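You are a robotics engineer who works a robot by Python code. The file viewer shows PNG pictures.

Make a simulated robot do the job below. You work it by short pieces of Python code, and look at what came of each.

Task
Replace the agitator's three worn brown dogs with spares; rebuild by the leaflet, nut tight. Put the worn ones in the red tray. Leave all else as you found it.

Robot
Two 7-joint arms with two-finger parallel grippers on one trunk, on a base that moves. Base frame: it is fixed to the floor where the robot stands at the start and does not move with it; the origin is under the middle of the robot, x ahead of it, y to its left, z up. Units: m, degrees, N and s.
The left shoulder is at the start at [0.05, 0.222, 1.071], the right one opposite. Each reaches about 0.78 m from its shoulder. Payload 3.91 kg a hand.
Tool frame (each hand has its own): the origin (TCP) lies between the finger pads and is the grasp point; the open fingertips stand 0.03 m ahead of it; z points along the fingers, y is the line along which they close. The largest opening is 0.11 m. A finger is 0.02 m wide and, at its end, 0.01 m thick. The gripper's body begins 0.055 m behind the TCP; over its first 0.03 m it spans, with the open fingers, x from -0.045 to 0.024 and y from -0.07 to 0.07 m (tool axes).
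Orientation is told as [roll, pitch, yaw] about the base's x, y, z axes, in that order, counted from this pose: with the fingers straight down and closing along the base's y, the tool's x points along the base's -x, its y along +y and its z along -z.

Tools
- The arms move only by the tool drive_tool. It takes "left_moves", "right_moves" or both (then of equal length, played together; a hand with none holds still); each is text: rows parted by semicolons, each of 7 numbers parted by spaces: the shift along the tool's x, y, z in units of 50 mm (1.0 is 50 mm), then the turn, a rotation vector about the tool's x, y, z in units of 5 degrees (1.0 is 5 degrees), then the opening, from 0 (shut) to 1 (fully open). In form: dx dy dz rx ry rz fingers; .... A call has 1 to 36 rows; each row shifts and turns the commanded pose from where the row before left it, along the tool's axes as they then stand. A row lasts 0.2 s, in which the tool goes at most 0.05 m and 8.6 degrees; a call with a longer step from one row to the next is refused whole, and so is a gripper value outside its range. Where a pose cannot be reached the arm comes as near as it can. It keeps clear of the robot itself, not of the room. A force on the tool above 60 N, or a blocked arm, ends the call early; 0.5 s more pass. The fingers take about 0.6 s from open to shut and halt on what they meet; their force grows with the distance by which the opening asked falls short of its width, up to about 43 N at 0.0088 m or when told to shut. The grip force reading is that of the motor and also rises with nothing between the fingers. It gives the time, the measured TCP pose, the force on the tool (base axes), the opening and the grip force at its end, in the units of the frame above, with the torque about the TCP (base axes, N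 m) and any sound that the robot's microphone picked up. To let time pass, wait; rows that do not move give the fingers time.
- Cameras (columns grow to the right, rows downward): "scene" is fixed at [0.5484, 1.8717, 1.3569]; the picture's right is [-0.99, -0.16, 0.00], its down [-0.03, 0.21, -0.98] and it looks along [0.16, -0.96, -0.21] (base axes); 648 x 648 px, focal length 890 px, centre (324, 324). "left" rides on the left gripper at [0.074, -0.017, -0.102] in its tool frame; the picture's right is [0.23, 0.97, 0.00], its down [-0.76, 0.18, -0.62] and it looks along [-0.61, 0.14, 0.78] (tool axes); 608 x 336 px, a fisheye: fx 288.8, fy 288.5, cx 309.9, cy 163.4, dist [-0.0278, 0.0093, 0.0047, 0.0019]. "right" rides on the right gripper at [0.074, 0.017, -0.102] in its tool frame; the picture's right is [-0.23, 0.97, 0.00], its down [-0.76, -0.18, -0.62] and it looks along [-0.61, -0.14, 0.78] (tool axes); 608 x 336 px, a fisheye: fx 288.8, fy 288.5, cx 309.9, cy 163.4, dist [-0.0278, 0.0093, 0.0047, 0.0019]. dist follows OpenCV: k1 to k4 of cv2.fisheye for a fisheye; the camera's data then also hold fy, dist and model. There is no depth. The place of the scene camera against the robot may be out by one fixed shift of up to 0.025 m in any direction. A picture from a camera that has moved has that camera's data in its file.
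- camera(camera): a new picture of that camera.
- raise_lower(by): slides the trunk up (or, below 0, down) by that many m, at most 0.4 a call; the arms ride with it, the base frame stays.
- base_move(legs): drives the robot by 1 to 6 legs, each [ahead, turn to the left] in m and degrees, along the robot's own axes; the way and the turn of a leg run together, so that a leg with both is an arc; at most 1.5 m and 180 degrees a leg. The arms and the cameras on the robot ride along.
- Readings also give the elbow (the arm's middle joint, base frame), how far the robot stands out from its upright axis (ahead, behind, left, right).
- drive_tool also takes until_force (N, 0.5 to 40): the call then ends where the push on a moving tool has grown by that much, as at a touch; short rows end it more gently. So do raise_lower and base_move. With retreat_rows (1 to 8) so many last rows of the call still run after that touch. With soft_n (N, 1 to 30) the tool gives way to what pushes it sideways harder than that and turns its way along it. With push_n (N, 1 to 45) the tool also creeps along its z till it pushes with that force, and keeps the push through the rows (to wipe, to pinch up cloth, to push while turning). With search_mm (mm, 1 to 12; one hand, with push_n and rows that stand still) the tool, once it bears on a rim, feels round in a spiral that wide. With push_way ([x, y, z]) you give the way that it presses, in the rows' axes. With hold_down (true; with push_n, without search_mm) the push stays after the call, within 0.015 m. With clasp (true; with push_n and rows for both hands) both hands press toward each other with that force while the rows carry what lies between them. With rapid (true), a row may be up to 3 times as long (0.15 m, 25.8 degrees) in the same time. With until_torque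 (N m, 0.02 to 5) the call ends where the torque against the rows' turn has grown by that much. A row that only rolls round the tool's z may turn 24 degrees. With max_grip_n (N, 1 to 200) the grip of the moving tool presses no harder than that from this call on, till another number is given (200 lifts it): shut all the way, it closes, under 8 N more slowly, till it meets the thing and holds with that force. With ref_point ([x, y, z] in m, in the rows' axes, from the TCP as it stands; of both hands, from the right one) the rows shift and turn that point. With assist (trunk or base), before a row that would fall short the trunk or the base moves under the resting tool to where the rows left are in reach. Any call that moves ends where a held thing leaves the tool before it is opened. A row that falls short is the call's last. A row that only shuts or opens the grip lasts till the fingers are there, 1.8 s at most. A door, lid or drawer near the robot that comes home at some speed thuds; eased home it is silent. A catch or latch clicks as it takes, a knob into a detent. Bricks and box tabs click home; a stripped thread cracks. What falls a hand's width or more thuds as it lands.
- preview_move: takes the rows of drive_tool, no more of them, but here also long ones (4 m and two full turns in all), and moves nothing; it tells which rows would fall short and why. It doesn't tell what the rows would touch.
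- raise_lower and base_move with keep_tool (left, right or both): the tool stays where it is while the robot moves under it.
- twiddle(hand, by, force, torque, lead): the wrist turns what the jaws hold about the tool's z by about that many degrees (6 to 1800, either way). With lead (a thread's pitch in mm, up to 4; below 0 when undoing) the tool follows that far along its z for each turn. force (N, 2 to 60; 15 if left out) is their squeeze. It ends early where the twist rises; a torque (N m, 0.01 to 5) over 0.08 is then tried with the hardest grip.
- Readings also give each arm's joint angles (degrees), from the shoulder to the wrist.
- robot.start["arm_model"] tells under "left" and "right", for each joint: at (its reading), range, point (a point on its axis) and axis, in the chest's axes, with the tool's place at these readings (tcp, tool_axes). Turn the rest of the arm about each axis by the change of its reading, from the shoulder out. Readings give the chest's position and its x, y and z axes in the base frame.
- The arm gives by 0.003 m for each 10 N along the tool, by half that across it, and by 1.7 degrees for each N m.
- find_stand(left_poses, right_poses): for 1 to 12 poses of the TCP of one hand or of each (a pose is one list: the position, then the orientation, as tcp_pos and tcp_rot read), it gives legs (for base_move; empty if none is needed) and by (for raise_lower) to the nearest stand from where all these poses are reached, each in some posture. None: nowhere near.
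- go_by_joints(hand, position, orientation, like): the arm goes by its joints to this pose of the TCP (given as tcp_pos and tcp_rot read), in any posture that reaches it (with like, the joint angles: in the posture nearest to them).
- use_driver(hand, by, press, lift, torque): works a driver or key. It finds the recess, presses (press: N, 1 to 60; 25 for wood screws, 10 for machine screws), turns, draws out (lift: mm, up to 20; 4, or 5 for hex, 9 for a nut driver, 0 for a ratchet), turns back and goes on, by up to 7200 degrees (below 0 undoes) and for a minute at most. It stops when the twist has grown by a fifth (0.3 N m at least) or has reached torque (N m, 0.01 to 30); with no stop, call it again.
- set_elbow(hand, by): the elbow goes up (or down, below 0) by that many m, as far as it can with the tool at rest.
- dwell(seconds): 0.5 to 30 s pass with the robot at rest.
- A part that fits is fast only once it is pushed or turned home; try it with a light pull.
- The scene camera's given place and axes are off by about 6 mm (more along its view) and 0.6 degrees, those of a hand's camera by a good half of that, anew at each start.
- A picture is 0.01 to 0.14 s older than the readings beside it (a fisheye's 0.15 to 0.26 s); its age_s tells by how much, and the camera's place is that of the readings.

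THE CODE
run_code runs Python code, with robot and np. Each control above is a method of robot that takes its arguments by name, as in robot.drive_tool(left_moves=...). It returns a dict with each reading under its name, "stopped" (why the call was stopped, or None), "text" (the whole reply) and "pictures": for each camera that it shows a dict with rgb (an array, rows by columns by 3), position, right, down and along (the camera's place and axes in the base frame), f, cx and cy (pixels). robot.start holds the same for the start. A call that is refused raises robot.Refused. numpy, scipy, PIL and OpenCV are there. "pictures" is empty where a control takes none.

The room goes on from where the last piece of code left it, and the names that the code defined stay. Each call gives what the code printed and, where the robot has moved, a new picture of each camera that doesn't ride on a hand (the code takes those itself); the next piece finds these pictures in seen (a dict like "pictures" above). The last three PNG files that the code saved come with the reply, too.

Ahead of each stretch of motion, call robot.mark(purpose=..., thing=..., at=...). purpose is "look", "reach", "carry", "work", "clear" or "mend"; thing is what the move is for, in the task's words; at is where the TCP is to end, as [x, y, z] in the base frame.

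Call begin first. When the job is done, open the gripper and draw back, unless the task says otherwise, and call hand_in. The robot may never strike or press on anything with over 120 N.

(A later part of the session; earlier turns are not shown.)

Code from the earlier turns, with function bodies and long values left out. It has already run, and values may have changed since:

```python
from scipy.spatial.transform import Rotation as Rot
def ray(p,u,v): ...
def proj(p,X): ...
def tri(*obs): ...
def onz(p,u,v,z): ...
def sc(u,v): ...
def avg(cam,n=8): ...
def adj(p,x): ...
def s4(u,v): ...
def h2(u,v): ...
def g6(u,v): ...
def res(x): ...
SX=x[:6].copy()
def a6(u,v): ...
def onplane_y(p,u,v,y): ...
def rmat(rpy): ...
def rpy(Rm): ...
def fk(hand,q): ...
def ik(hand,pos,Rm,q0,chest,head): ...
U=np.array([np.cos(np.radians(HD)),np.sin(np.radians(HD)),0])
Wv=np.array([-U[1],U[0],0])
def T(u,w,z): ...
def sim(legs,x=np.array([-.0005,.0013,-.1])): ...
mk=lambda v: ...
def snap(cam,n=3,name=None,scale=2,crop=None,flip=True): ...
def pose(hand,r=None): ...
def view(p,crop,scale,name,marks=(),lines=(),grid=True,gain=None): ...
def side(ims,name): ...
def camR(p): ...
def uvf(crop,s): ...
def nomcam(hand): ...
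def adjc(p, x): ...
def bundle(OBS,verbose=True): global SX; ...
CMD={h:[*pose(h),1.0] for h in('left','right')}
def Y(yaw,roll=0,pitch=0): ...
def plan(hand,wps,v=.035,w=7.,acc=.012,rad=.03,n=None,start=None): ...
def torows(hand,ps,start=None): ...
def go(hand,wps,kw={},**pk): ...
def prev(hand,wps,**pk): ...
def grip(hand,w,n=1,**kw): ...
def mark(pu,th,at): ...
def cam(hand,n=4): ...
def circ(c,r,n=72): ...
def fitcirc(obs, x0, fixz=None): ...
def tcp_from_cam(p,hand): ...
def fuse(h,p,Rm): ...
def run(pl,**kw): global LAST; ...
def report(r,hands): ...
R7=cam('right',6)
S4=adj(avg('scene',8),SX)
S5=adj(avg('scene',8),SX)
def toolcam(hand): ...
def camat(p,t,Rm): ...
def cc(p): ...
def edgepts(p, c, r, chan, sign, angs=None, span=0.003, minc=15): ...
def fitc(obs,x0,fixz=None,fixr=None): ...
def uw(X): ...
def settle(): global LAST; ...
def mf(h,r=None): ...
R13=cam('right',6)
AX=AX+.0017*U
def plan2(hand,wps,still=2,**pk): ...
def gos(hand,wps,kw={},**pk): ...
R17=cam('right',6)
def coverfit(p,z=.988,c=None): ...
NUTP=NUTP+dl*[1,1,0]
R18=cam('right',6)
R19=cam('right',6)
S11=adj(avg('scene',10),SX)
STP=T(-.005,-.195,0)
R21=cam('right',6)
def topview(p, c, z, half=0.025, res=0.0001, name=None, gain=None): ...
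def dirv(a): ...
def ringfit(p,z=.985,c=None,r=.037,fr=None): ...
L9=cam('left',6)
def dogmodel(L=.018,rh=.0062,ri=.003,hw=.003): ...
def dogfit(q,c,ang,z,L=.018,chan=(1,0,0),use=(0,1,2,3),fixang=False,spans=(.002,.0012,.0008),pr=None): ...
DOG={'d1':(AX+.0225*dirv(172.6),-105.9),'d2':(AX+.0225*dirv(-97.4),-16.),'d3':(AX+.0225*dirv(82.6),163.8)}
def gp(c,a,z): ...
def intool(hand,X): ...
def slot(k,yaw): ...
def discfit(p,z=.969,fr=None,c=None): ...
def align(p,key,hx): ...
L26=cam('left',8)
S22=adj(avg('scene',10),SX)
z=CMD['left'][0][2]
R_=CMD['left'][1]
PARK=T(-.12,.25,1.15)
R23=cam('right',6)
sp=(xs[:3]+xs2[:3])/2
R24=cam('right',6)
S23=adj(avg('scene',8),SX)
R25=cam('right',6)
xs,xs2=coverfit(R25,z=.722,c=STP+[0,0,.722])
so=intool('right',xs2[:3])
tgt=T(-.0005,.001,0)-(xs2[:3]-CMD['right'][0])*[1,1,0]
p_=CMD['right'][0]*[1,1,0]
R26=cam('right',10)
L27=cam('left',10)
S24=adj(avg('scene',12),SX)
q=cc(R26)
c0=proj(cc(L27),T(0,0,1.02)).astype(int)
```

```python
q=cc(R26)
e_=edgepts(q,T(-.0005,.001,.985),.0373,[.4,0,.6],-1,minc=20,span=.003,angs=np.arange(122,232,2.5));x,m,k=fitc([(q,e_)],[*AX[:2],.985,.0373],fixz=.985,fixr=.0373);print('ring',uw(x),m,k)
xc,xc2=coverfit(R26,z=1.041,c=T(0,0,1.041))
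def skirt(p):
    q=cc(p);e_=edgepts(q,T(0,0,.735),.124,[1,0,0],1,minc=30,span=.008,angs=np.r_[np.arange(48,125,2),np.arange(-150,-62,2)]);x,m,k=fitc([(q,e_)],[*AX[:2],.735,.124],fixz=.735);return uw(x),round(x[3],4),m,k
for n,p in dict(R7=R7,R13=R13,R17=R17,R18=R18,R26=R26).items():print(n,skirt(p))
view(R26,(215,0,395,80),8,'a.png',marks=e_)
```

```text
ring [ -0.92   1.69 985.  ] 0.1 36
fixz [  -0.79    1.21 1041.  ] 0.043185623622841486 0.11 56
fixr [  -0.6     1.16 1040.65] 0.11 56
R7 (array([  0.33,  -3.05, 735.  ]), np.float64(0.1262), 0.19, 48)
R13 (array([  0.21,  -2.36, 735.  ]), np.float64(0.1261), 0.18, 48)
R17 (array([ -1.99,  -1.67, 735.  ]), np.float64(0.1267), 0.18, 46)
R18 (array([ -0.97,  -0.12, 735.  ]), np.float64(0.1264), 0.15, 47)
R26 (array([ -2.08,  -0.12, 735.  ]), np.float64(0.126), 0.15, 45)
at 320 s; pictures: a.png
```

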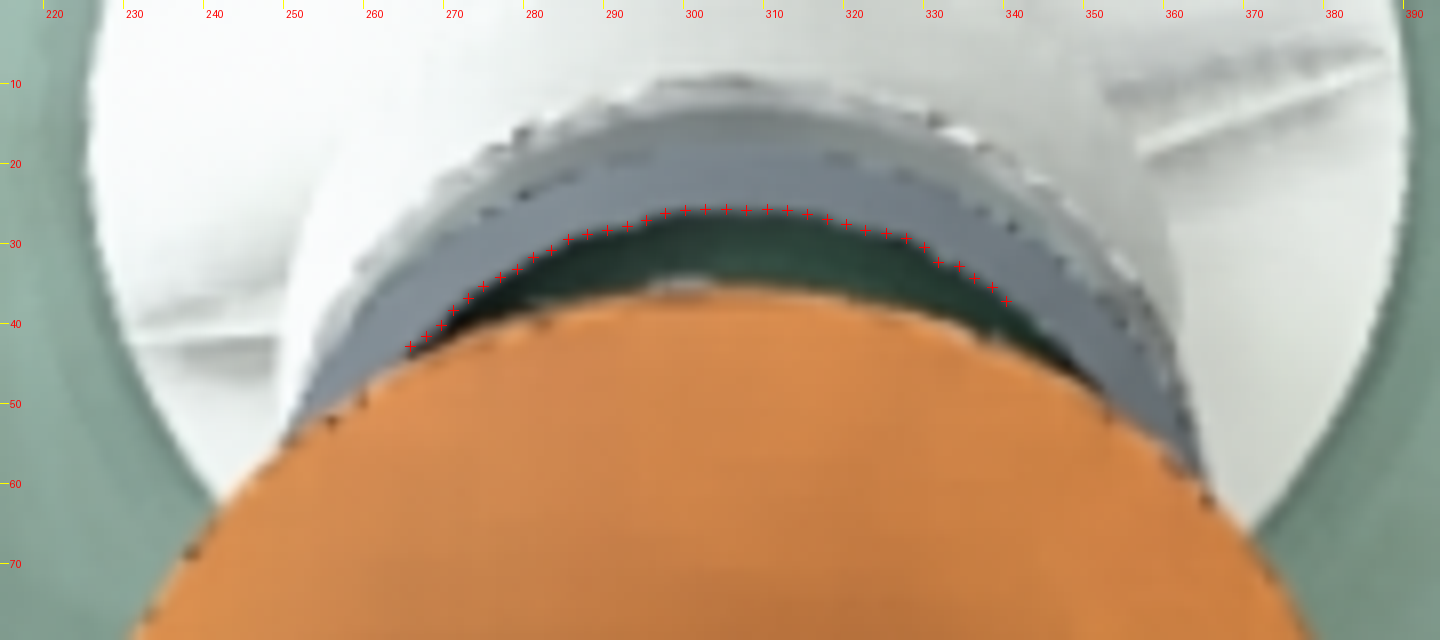

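```python
p_=(CMD['right'][0]+.0005*Wv)*[1,1,0]
mark('work','washer, seal and cover',p_+[0,0,1.021])
r=go('right',[(p_+[0,0,1.070],),(p_+[0,0,1.014],)],v=.003,rad=.001,kw=dict(until_force=3.5))
R27=cam('right',8);S25=adj(avg('scene',10),SX)
side([view(R19,(260,70,350,190),6,None),view(R27,(260,70,350,190),6,None),view(S25,(300,300,370,370),11,None)],'a.png')
```

```text
right pos [0.805  0.2923 1.022 ] rot [0.1, -0.3, -8.4] err mm [ 0.3 -1.9  0. ] F [0.5, -0.6, 0.9] M [0.01, -0.03, -0.01] w 0.0231 g 43.0 q [113.   3. -96.  70. 113. -93.  67.]
t 324.6 stopped stopped in row 20 (right hand): the force on the tool changed by as much as was asked; the commanded pose now lies on the row's line, as far along as the tool got []
cam in cmd tool [ 74.1  15.2 -98.1] rot [-0.25 -0.17  0.48]
at 325 s; pictures: scene, a.png
```

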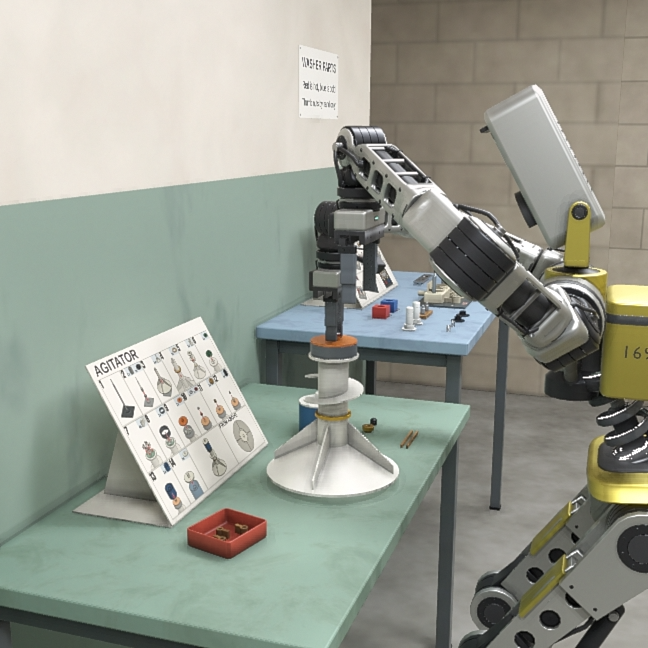

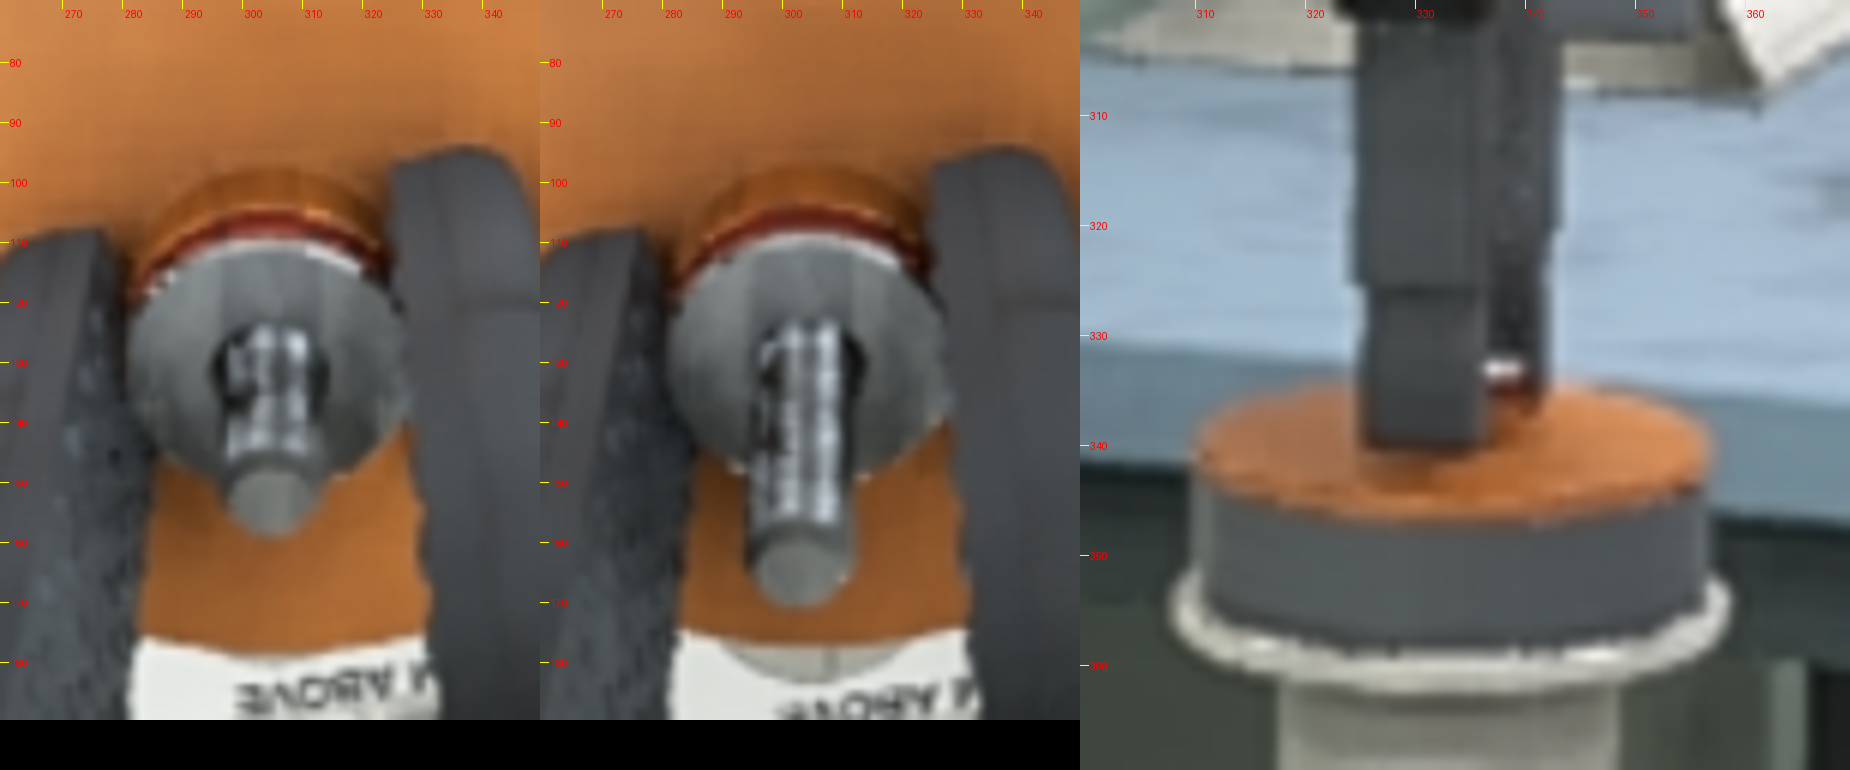

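```python
p_=CMD['right'][0]-.0005*Wv;R_=CMD['right'][1]
mark('clear','washer, seal and cover',p_*[1,1,0]+[0,0,1.09])
run({'right':[(p_,R_,w/.11) for w in(0,0,.022,.028,.036,.036)]})
gos('right',[(p_*[1,1,0]+[0,0,1.072],)],v=.02)
R28=cam('right',8);xa,xa2=coverfit(R28);q=cc(R28)
im1=view(q,(260,40,350,150),7,None,lines=[proj(q,circ([*xa[:2],1.030],.004)),proj(q,circ([*xa[:2],1.001],.0122))])
mark('reach','nut',NUTP+[0,0,.757])
gos('right',[(p_*[1,1,0]+[0,0,1.10],),(T(0,-.24,1.06),),(NUTP+[0,0,.86],None,.04),(NUTP+[0,0,.785],)],v=.045,rad=.03)
R29=cam('right',8);q=cc(R29)
def nutfit(p,c,z,r=.0125,chan=(1,0,-1)):
    q=cc(p);c=np.array([c[0],c[1],z]);e_=edgepts(q,c,r,chan,1,minc=15,span=.004,angs=np.arange(-105,92,6));x,m,k=fitc([(q,e_)],[*c,r],fixz=z);print('nut',x,uw(x),m,k,'tool',intool('right',x[:3]));return x,e_
xn,e_=nutfit(R29,NUTP,.7345)
side([im1,view(R29,(260,40,350,150),7,None,marks=e_)],'a.png')
```

```text
right pos [0.8056 0.291  1.0216] rot [0.1, -0.3, -8.4] err mm [ 0.9 -2.7 -0.4] F [0.2, -0.1, -0.3] M [0.0, 0.04, -0.01] w 0.0361 g 0.0 q [113.   3. -96.  70. 113. -93.  67.]
t 326.3 stopped None ['left_mean force: [0.08, -0.02, -0.19]', 'right_mean force: [-0.12, 0.07, 0.13]']
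right pos [0.8048 0.2912 1.0713] rot [0.1, -0.3, -8.4] err mm [ 0.1 -2.5 -0.7] F [0.1, -0.6, 0.1] M [0.0, 0.0, 0.0] w 0.0361 g 0.0 q [117.   1. -93.  64. 115. -99.  65.]
t 327.6 stopped None ['left_mean force: [0.03, -0.15, -0.42]', 'right_mean force: [-0.28, 0.08, 0.11]']
cam in cmd tool [  74.4   15.5 -100.9] rot [-0.22 -0.28  0.53]
fixz [ -0.34   0.56 988.  ] 0.04360661421168595 0.09 66
fixr [ -0.85   0.7  989.31] 0.09 66
right pos [0.7721 0.0166 0.7833] rot [0.2, -0.2, -8.3] err mm [-1.1 -1.8 -1.7] F [-0.3, 0.1, 0.0] M [-0.01, 0.02, 0.01] w 0.0404 g 0.0 q [  90.   48. -109.   96.   88.  -71.   49.]
t 331.3 stopped None ['left_mean force: [0.12, -0.16, 0.02]', 'right_mean force: [0.17, -0.25, 0.25]']
cam in cmd tool [ 75.5  15.5 -99.3] rot [-0.11 -0.1   0.49]
nut [0.7729 0.0179 0.7345 0.0127] [   9.25 -276.1   734.5 ] 0.06 34 tool [ 0.26 -0.62 50.5 ]
at 331 s; pictures: scene, a.png
```

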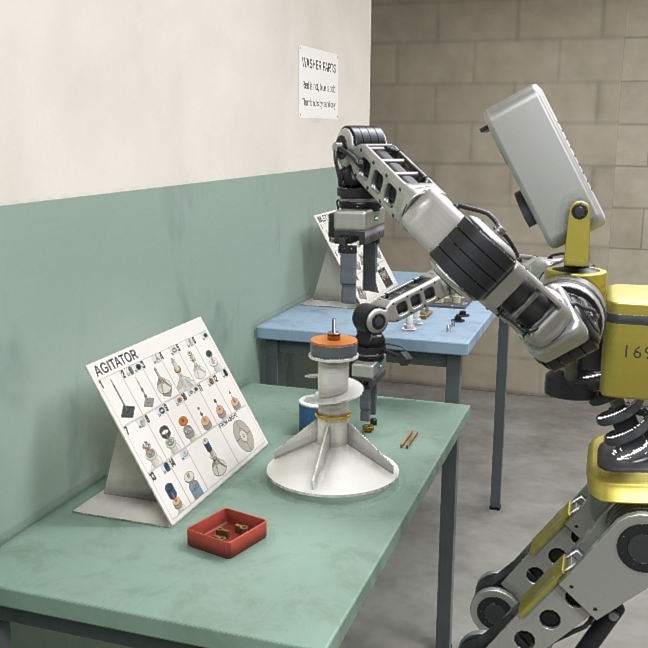

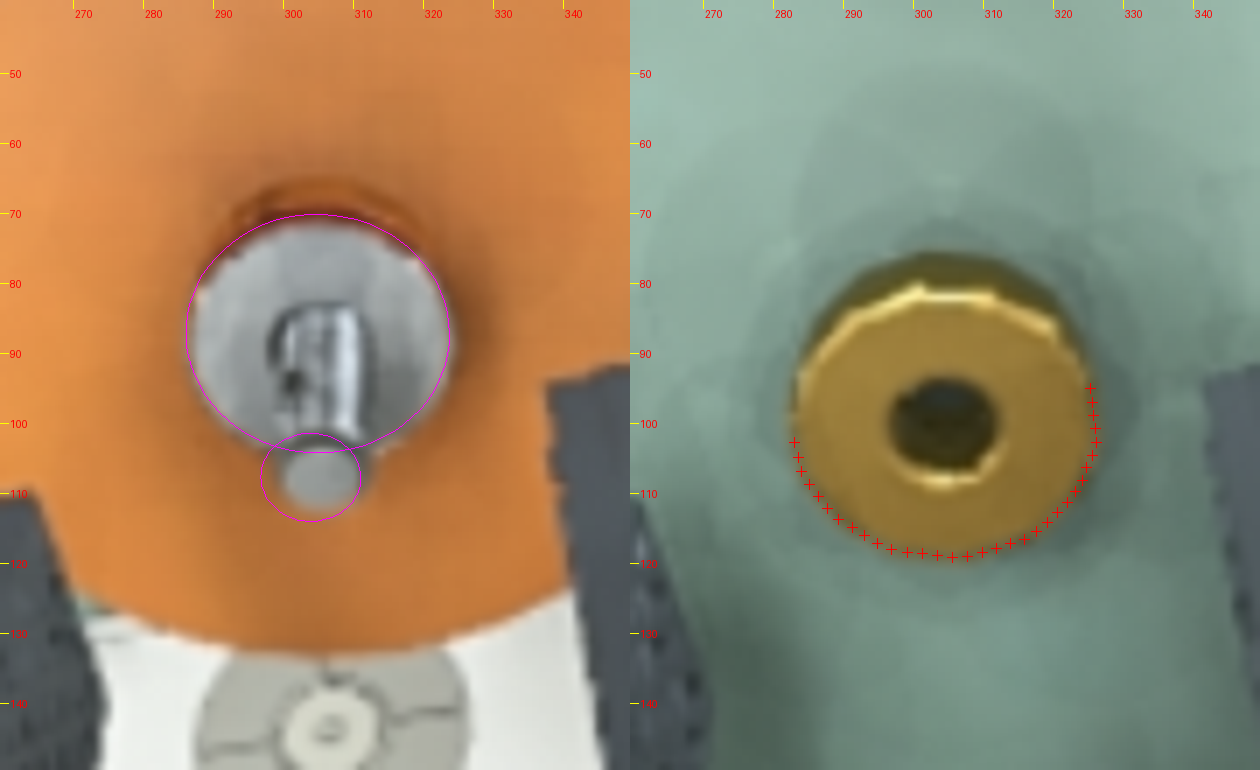

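```python
np_=xn[:3]*[1,1,0]
gos('right',[(np_+[0,0,.7555],None,.036)],v=.015)
R30=cam('right',6);xn,e_=nutfit(R30,np_,.7345)
grip('right',0,max_grip_n=30)
R31=cam('right',6);xn,e_=nutfit(R31,np_,.7345)
tgt=xa[:3]*[1,1,0]+.0007*Wv-.0002*U-(xn[:3]-CMD['right'][0])*[1,1,0]
mark('carry','nut',tgt+[0,0,1.044])
gos('right',[(np_+[0,0,.86],),(T(0,-.24,1.08),),(tgt+[0,0,1.11],),(tgt+[0,0,1.073],)],v=.045,rad=.025)
R32=cam('right',10);S26=adj(avg('scene',10),SX);xb,xb2=coverfit(R32)
side([view(R31,(260,70,350,160),7,None,marks=e_),view(R32,(260,50,350,160),7,None),view(S26,(310,295,360,360),11,None)],'a.png')
```

```text
right pos [0.7723 0.0155 0.7537] rot [0.2, -0.2, -8.3] err mm [-0.6 -2.4 -1.8] F [-1.0, 0.6, 0.2] M [-0.04, 0.0, -0.01] w 0.0361 g 0.2 q [  87.   46. -110.   94.   86.  -68.   49.]
t 332.7 stopped None ['left_mean force: [0.29, -0.13, 0.2]', 'right_mean force: [-0.09, -0.21, -0.05]']
cam in cmd tool [ 75.3  15.9 -99.1] rot [-0.01 -0.14  0.47]
nut [0.7729 0.0177 0.7345 0.0128] [   9.33 -276.25  734.5 ] 0.08 34 tool [-0.07 -0.15 21.  ]
right pos [0.7723 0.0154 0.7536] rot [0.2, -0.2, -8.3] err mm [-0.6 -2.5 -1.9] F [0.3, -0.3, -0.7] M [0.01, -0.03, 0.01] w 0.0247 g 26.0 q [  87.   46. -110.   94.   86.  -68.   49.]
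t 333.9 stopped None ['left_mean force: [-0.05, 0.03, 0.08]', 'right_mean force: [0.09, 0.07, 0.06]']
cam in cmd tool [ 75.3  15.8 -99. ] rot [-0.01 -0.14  0.5 ]
nut [0.7734 0.0175 0.7345 0.0124] [   9.85 -276.39  734.5 ] 0.09 34 tool [-0.6 -0.3 21. ]
right pos [0.8053 0.2909 1.0726] rot [0.2, -0.2, -8.3] err mm [ 1.2 -3.1 -0.4] F [0.8, 0.9, -0.2] M [0.02, 0.0, 0.0] w 0.0247 g 26.1 q [118.   1. -94.  64. 116. -99.  64.]
t 338.1 stopped None ['left_mean force: [0.11, 0.1, 0.25]', 'right_mean force: [0.24, 0.23, -0.69]']
cam in cmd tool [ 73.8  13.7 -99.1] rot [-0.11 -0.18  0.47]
fixz [ -0.26   0.54 988.  ] 0.043574743632644436 0.11 51
fixr [ -0.72   0.67 989.19] 0.11 51
at 338 s; pictures: scene, a.png
```

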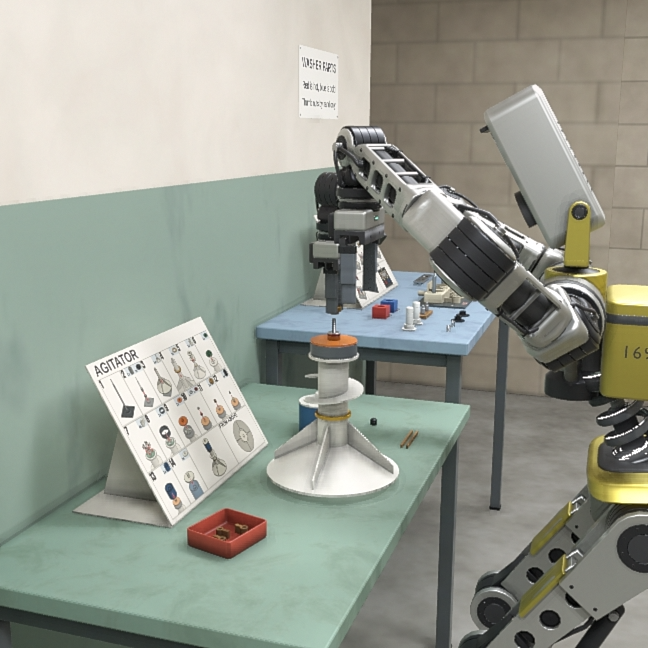

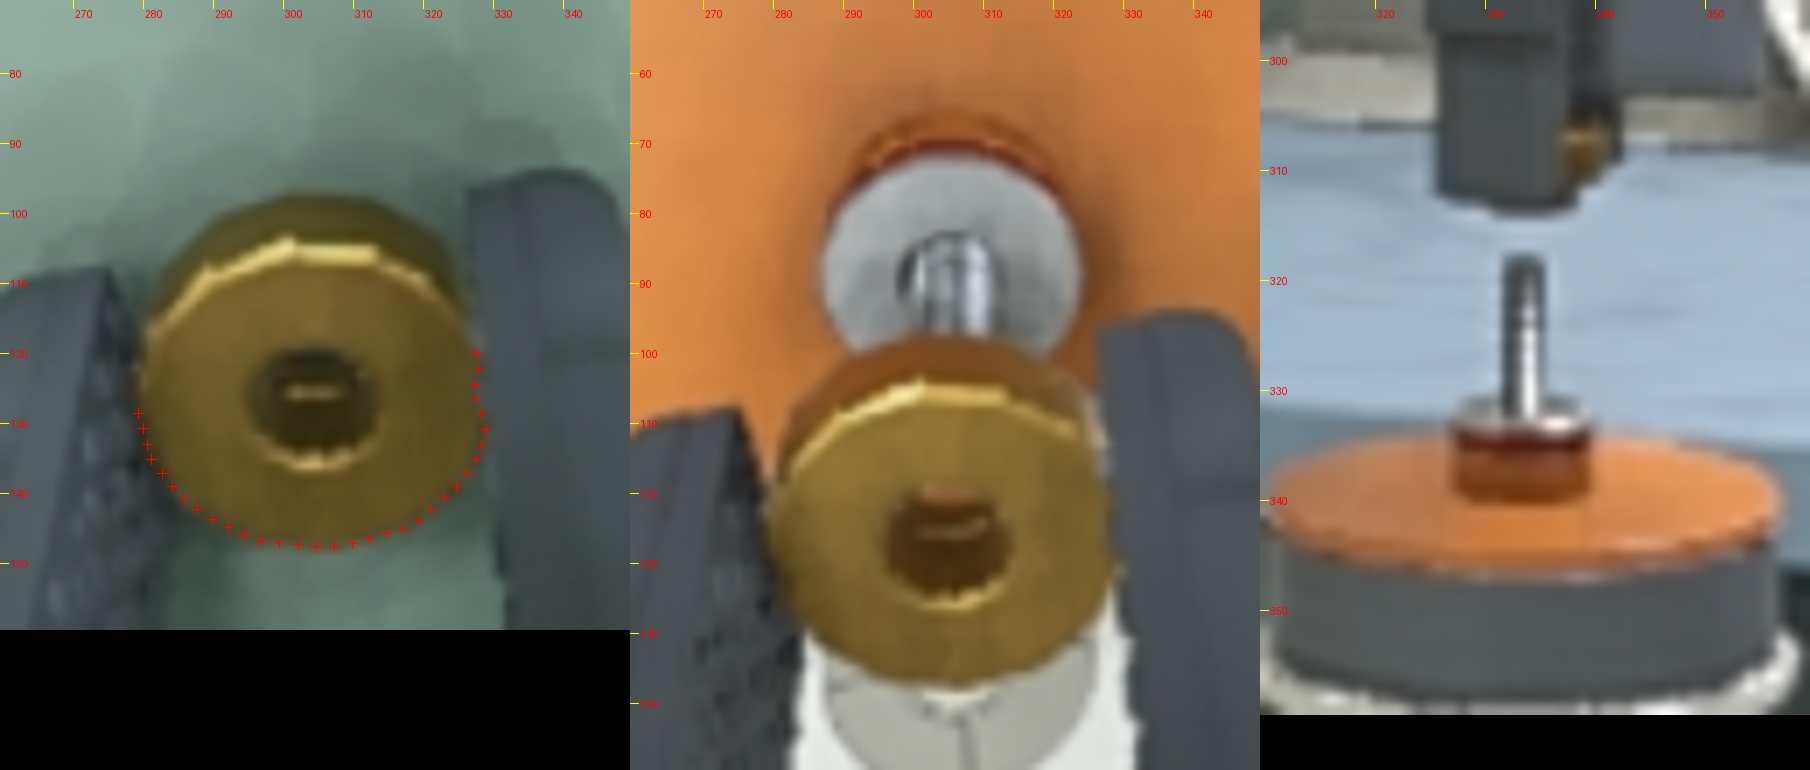

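```python
p_=CMD['right'][0]*[1,1,0]
mark('work','nut',p_+[0,0,1.043])
r=go('right',[(p_+[0,0,1.036],)],v=.003,kw=dict(until_force=3.5))
R33=cam('right',8);S27=adj(avg('scene',10),SX);coverfit(R33)
side([view(R13,(260,70,350,160),7,None),view(R33,(260,70,350,160),7,None),view(S27,(310,295,360,360),11,None)],'a.png')
```

```text
right pos [0.8058 0.291  1.0426] rot [0.2, -0.2, -8.3] err mm [ 1.7 -3.   0. ] F [0.2, 0.0, 0.7] M [0.05, -0.04, 0.02] w 0.0247 g 26.6 q [115.   2. -95.  67. 114. -96.  66.]
t 341.1 stopped stopped in row 13 (right hand): the force on the tool changed by as much as was asked; the commanded pose now lies on the row's line, as far along as the tool got []
cam in cmd tool [  74.4   14.8 -100.3] rot [-0.1  -0.11  0.51]
fixz [ -1.07   0.54 988.  ] 0.043475134200000216 0.11 57
fixr [ -1.36   0.62 988.64] 0.11 57
at 341 s; pictures: scene, a.png
```

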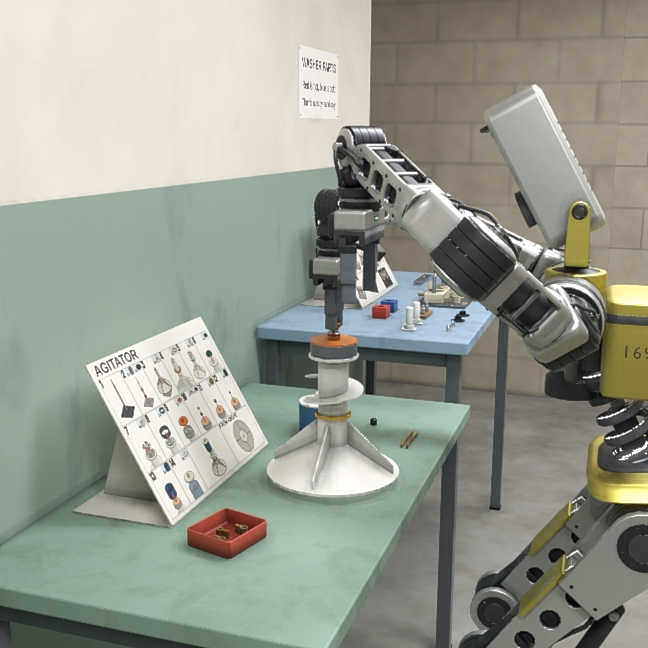

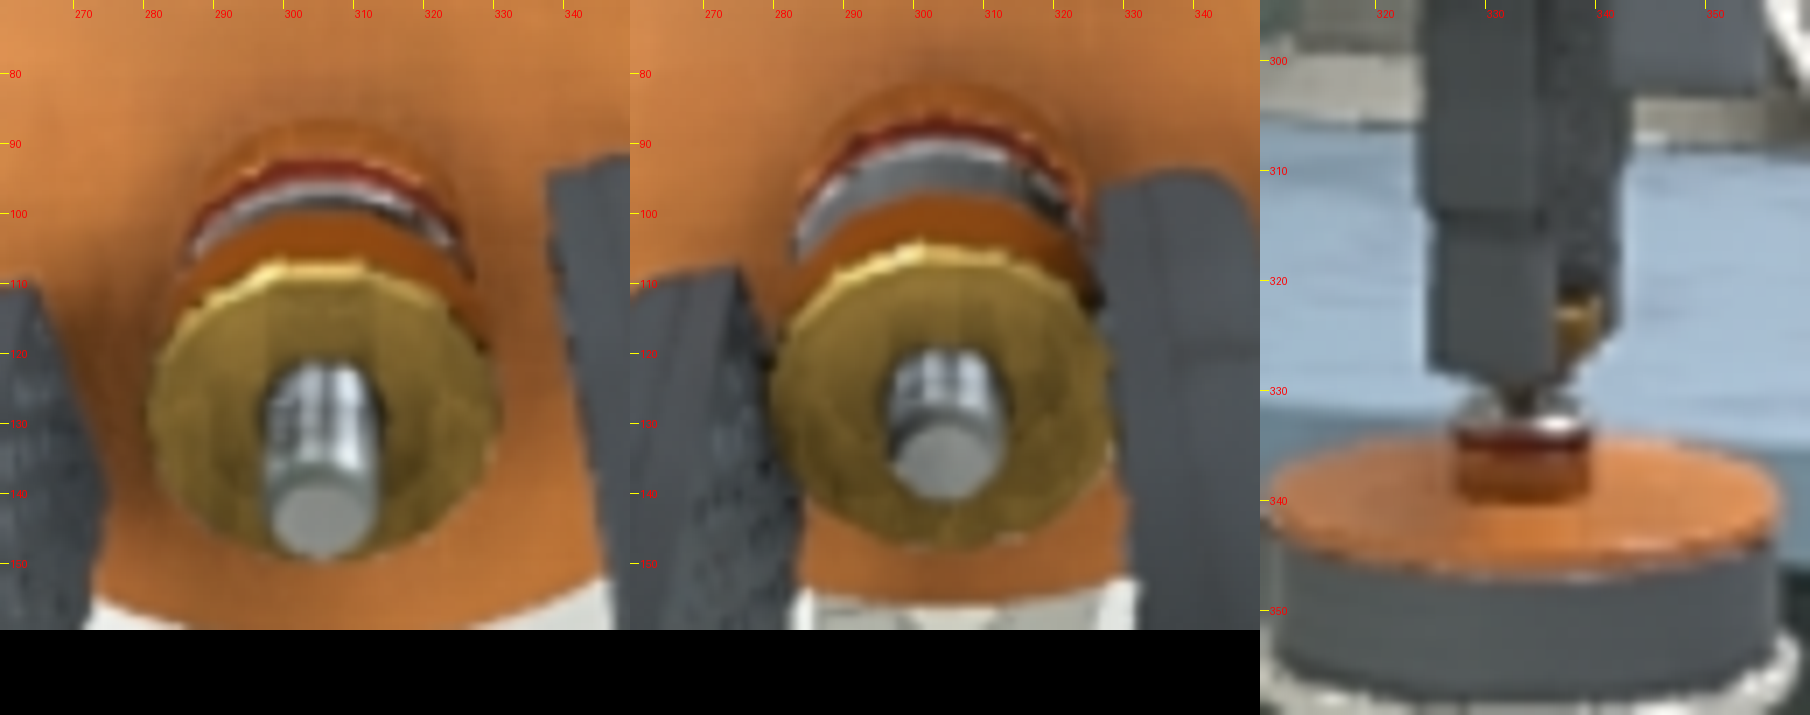

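```python
mark('work','nut',p_+[0,0,1.038])
r=robot.twiddle(hand='right',by=1800,force=20,torque=.5,lead=1.25);LAST=r
print('\n'.join(l for l in r['text'].split('\n') if not l.startswith('left')))
settle();S28=adj(avg('scene',10),SX);R34=cam('right',8)
side([view(R34,(260,70,350,160),7,None),view(S28,(310,295,360,360),11,None),view(S5,(310,295,360,360),11,None)],'a.png')
```

```text
time: 407.7
right_tcp_pos: [0.8058, 0.2907, 1.0371]
right_tcp_rot: [0.0, -0.3, -99.3]
right_contact_force: [-0.7, 0.2, -0.1]
right_mean force: [-0.02, 0.01, 0.03]
right_moment: [0.0, -0.01, 0.01]
right_gripper_width: 0.0387
right_grasp_force: 0.0
right_joint angles: [95.1, -1.5, -65.0, 67.3, 84.8, -115.3, 160.4]
right_elbow: [0.6654, 0.0732, 1.1085]
trunk travel left (down, up): [-0.313, 0.17]
robot x, y, heading: [0.3492, 0.312, -7.8]
stands out: [0.515, 0.293, 0.533, 0.293]
chest position: [0.3466, 0.3137, 1.0729]
chest axes: [[0.9913, -0.1316, 0.0], [0.1316, 0.9913, 0.0], [0.0, 0.0, 1.0]]
fingers rolled: 1170.0
strokes: 8
cam in cmd tool [-20.8  71.9 -94.8] rot [ -0.29 -57.14  71.28]
at 408 s; pictures: scene, a.png
```

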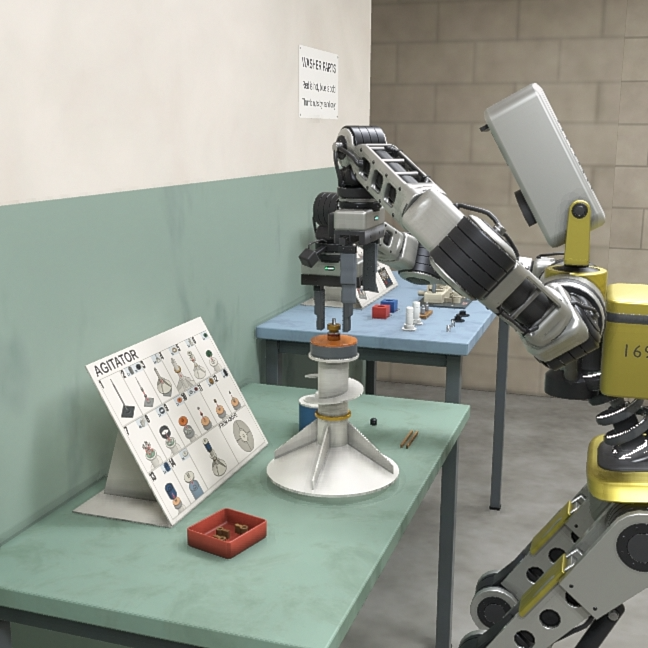

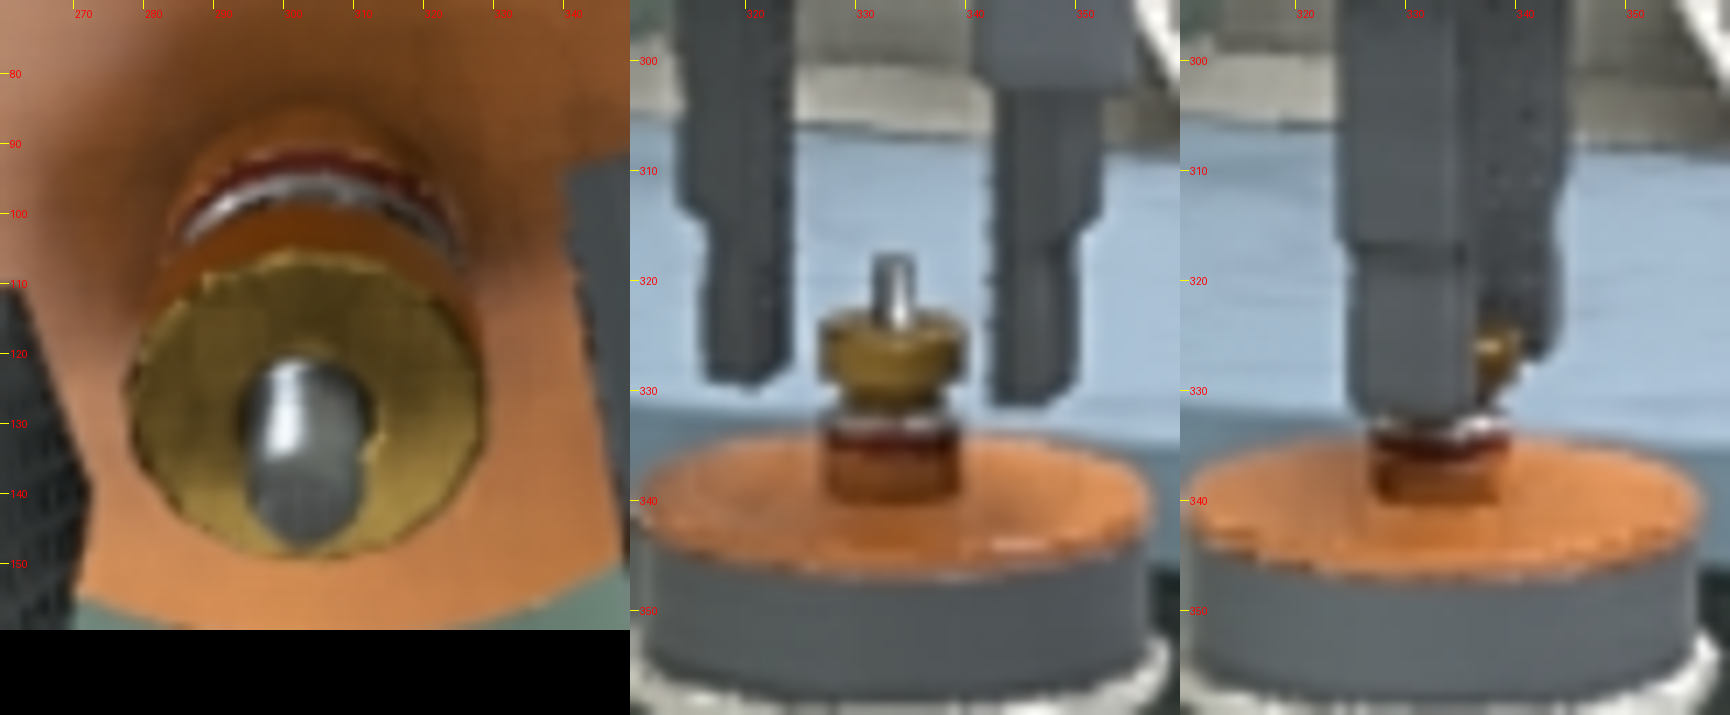

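```python
r=robot.twiddle(hand='right',by=1080,force=20,torque=.5,lead=1.25);LAST=r
print('\n'.join(l for l in r['text'].split('\n') if not l.startswith('left')))
settle();S29=adj(avg('scene',12),SX);R35=cam('right',8)
side([view(R35,(260,70,350,160),7,None),view(S29,(315,305,355,350),14,None),view(S4,(315,305,355,350),14,None)],'a.png')
```

```text
time: 477.9
right_tcp_pos: [0.8065, 0.2905, 1.0353]
right_tcp_rot: [-0.6, -0.1, -89.6]
right_contact_force: [0.1, 0.1, -0.1]
right_mean force: [-0.8, -0.27, 0.0]
right_moment: [-0.03, -0.05, 0.0]
right_gripper_width: 0.0386
right_grasp_force: 0.1
right_joint angles: [94.2, -1.3, -64.5, 67.3, 84.4, -115.4, 150.4]
right_elbow: [0.6618, 0.0749, 1.1051]
trunk travel left (down, up): [-0.315, 0.167]
robot x, y, heading: [0.3492, 0.312, -7.8]
stands out: [0.519, 0.293, 0.533, 0.293]
chest position: [0.3475, 0.3138, 1.0742]
chest axes: [[0.9913, -0.1316, 0.0], [0.1316, 0.9913, 0.0], [0.0, 0.0, 1.0]]
fingers rolled: 910.0
strokes: 8
cam in cmd tool [-10.3  72.6 -92.7] rot [  0.23 -51.3   63.54]
at 478 s; pictures: scene, a.png
```

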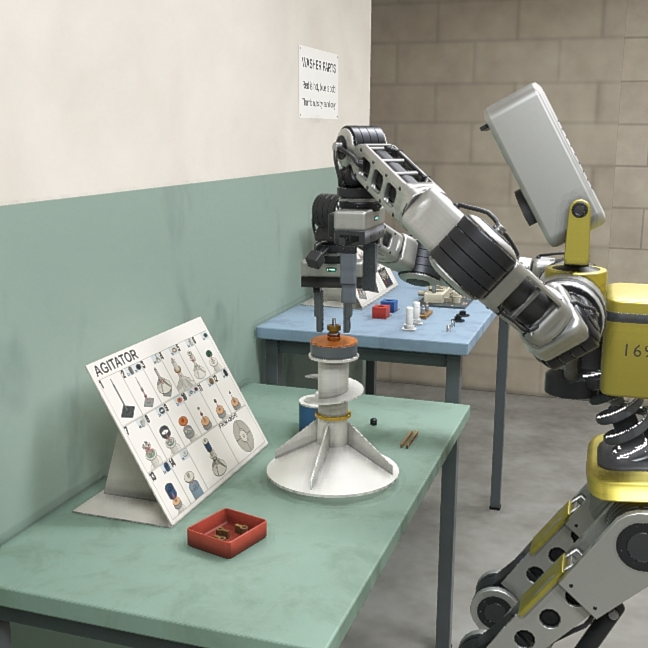

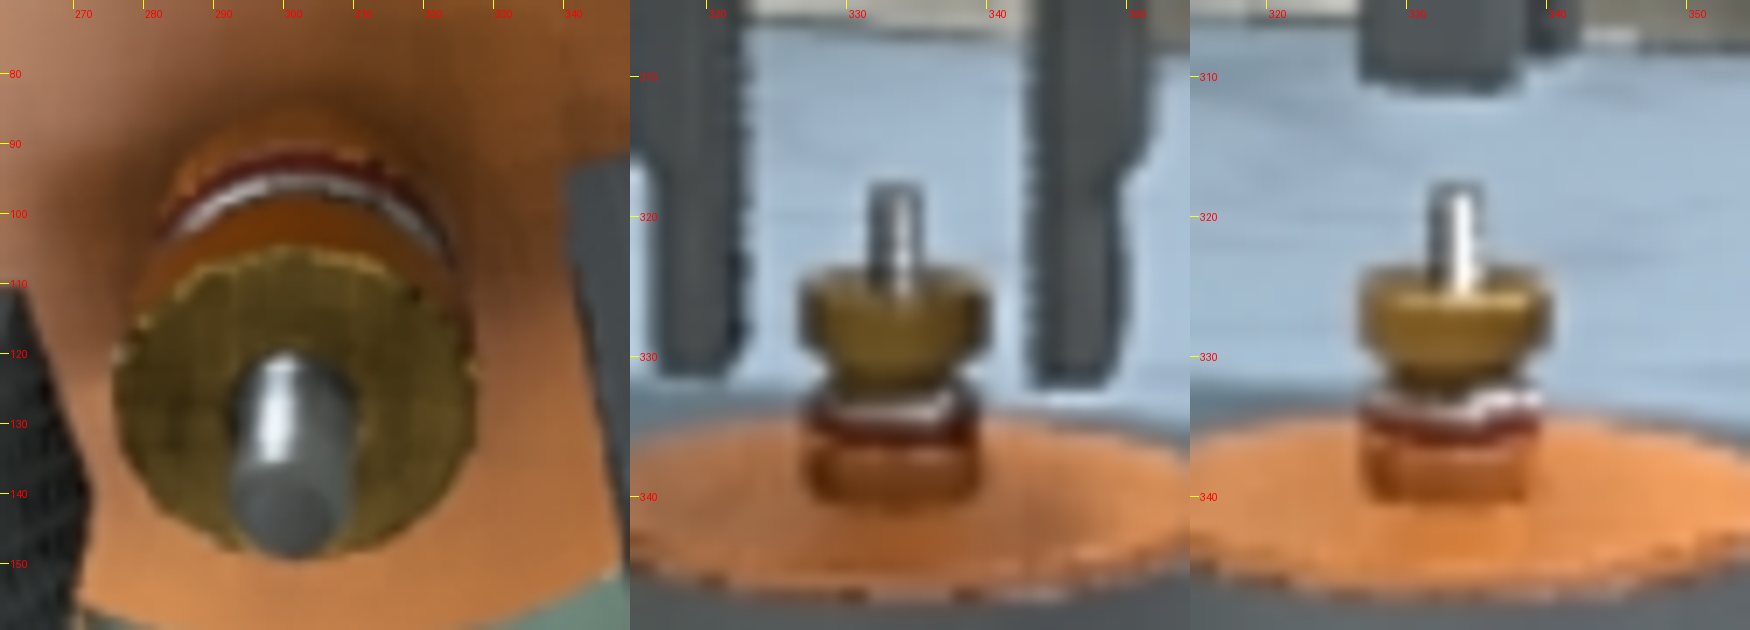

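```python
mark('work','nut',p_+[0,0,1.037])
r=robot.set_elbow(hand='right',by=.07);LAST=r
CMD['right']=[p_+[0,0,1.0353],Y(-89.25),.0386/.11];report(r,['right'])
gos('right',[(p_+[0,0,1.037],Y(-10))],w=8.4,acc=.02)
R36=cam('right',8);xa,xa2=coverfit(R36);q=cc(R36)
xn,e_=nutfit(R36,T(-.0005,.001,0),1.0175,chan=(-1,1,0))
view(R36,(260,70,350,160),10,'a.png',marks=e_)
```

```text
right pos [0.8062 0.2908 1.0353] rot [-0.5, -0.1, -89.6] err mm [ 2.1 -3.2  0. ] F [0.1, 0.2, 0.8] M [-0.01, 0.02, -0.01] w 0.0386 g 0.1 q [110.   2. -89.  67. 108. -99. 149.]
t 479.5 stopped None []
right pos [0.8067 0.2902 1.0361] rot [-0.1, 0.3, -10.5] err mm [ 2.6 -3.8 -0.9] F [-0.2, -0.4, 0.6] M [0.02, 0.0, 0.0] w 0.0386 g 0.0 q [ 106.    2.  -83.   67.  102. -103.   70.]
t 482.2 stopped None ['left_mean force: [0.12, -0.19, 0.02]', 'right_mean force: [-0.33, -0.22, -0.15]']
cam in cmd tool [  70.1   15.5 -100.6] rot [ 0.31 -0.49  0.37]
fixz [ -1.79   1.92 988.  ] 0.04367442876379708 0.1 59
fixr [ -2.39   2.1  989.3 ] 0.1 59
nut [0.8028 0.2953 1.0175 0.0133] [  -2.67    2.67 1017.5 ] 0.2 31 tool [ 1.56  1.07 19.5 ]
at 482 s; pictures: scene, a.png
```

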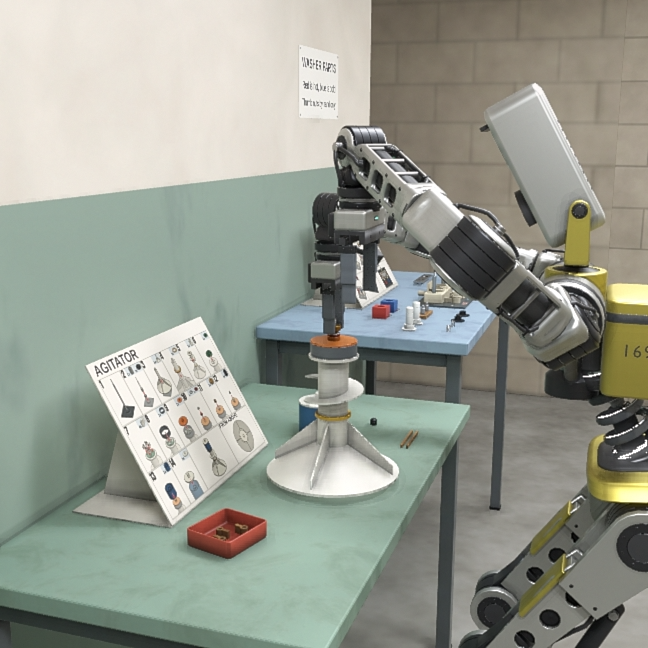

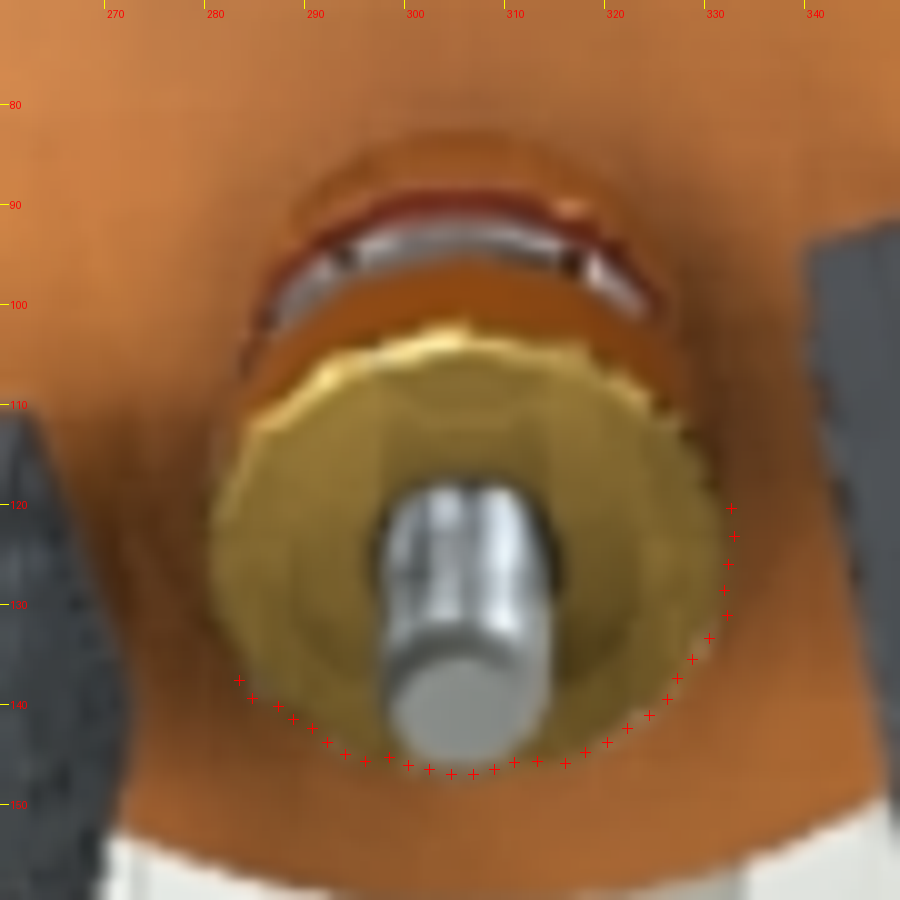

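```python
p_=CMD['right'][0]*[1,1,0]-.0013*U+.0012*Wv
go('right',[(p_+[0,0,1.038],None,.032)])
grip('right',0,max_grip_n=200)
R37=cam('right',6)
r=run({'right':[(p_+[0,0,1.038],Y(-10-2.5*(i+1)),0.) for i in range(28)]},until_torque=.4)
print(r['text'].split('\n')[-3:])
R38=cam('right',6)
side([view(R37,(260,70,350,160),9,None),view(R38,(260,70,350,160),9,None)],'a.png')
```

```text
right pos [0.8057 0.2924 1.0364] rot [-0.1, 0.3, -10.5] err mm [ 2.7 -2.9 -1.6] F [0.5, 0.2, -0.6] M [0.02, 0.01, 0.01] w 0.0324 g 0.1 q [ 106.    2.  -83.   67.  103. -103.   71.]
t 482.9 stopped None []
right pos [0.8056 0.2921 1.0364] rot [-0.2, 0.3, -10.5] err mm [ 2.6 -3.2 -1.6] F [-1.2, -1.6, -0.4] M [-0.02, 0.0, 0.0] w 0.0241 g 43.0 q [ 106.    2.  -83.   67.  103. -103.   71.]
t 483.5 stopped None ['left_mean force: [-0.05, 0.01, 0.37]', 'right_mean force: [-0.14, -0.42, -0.36]']
cam in cmd tool [  70.6   15.6 -100.1] rot [ 0.39 -0.43  0.23]
right pos [0.8054 0.2921 1.0364] rot [-0.1, 0.4, -11.1] err mm [0. 0. 0.] F [-0.2, 0.8, 0.0] M [0.0, 0.0, -0.03] w 0.0241 g 42.9 q [ 106.    2.  -83.   68.  102. -103.   72.]
t 484.4 stopped stopped in row 2 (right hand): the torque grew by the amount asked; the commanded pose is now the measured one []
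['chest position: [0.3468, 0.3121, 1.0731]', 'chest axes: [[0.9913, -0.1316, 0.0], [0.1316, 0.9913, 0.0], [0.0, 0.0, 1.0]]', 'stopped in row 2 (right hand): the torque grew by the amount asked; the commanded pose is now the measured one']
cam in cmd tool [  74.8   16.6 -101.7] rot [-0.01 -0.06  0.05]
at 484 s; pictures: scene, a.png
```

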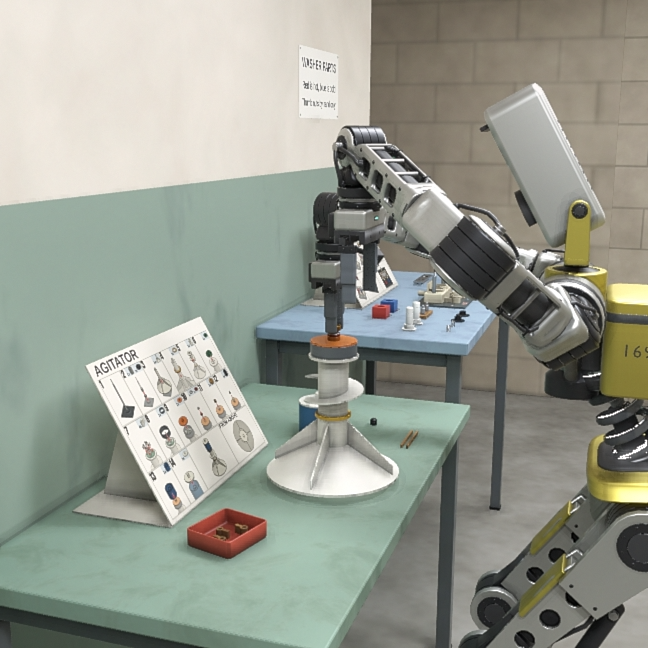

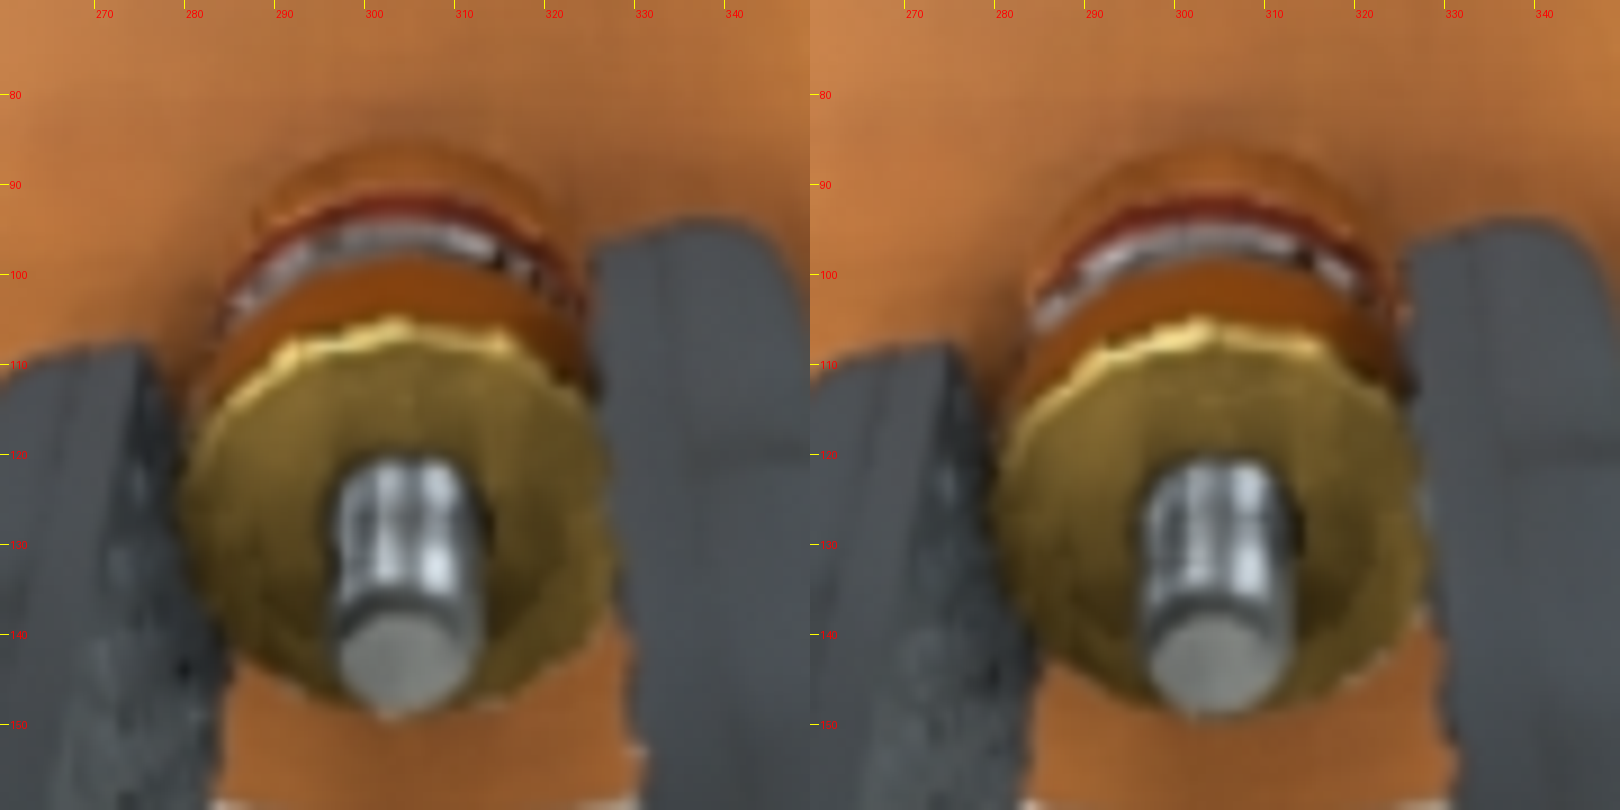

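```python
p0_,R0_,_=CMD['right']
rz=lambda a:Rot.from_euler('z',a,degrees=True).as_matrix()
r=run({'right':[(p0_,rz(-1.0*(i+1))@R0_,0.) for i in range(20)]},until_torque=.7)
R39=cam('right',6)
side([view(R38,(260,70,350,160),9,None),view(R39,(260,70,350,160),9,None)],'a.png')
```

```text
right pos [0.8042 0.2932 1.0375] rot [-0.1, 0.5, -30.6] err mm [-1.2  1.1  1.1] F [0.3, 1.5, 0.4] M [0.02, -0.01, 0.21] w 0.0247 g 43.3 q [ 106.    2.  -83.   68.  103. -103.   91.]
t 489.4 stopped None []
cam in cmd tool [  75.    15.9 -100.7] rot [ 0.2   0.36 -0.41]
at 489 s; pictures: scene, a.png
```

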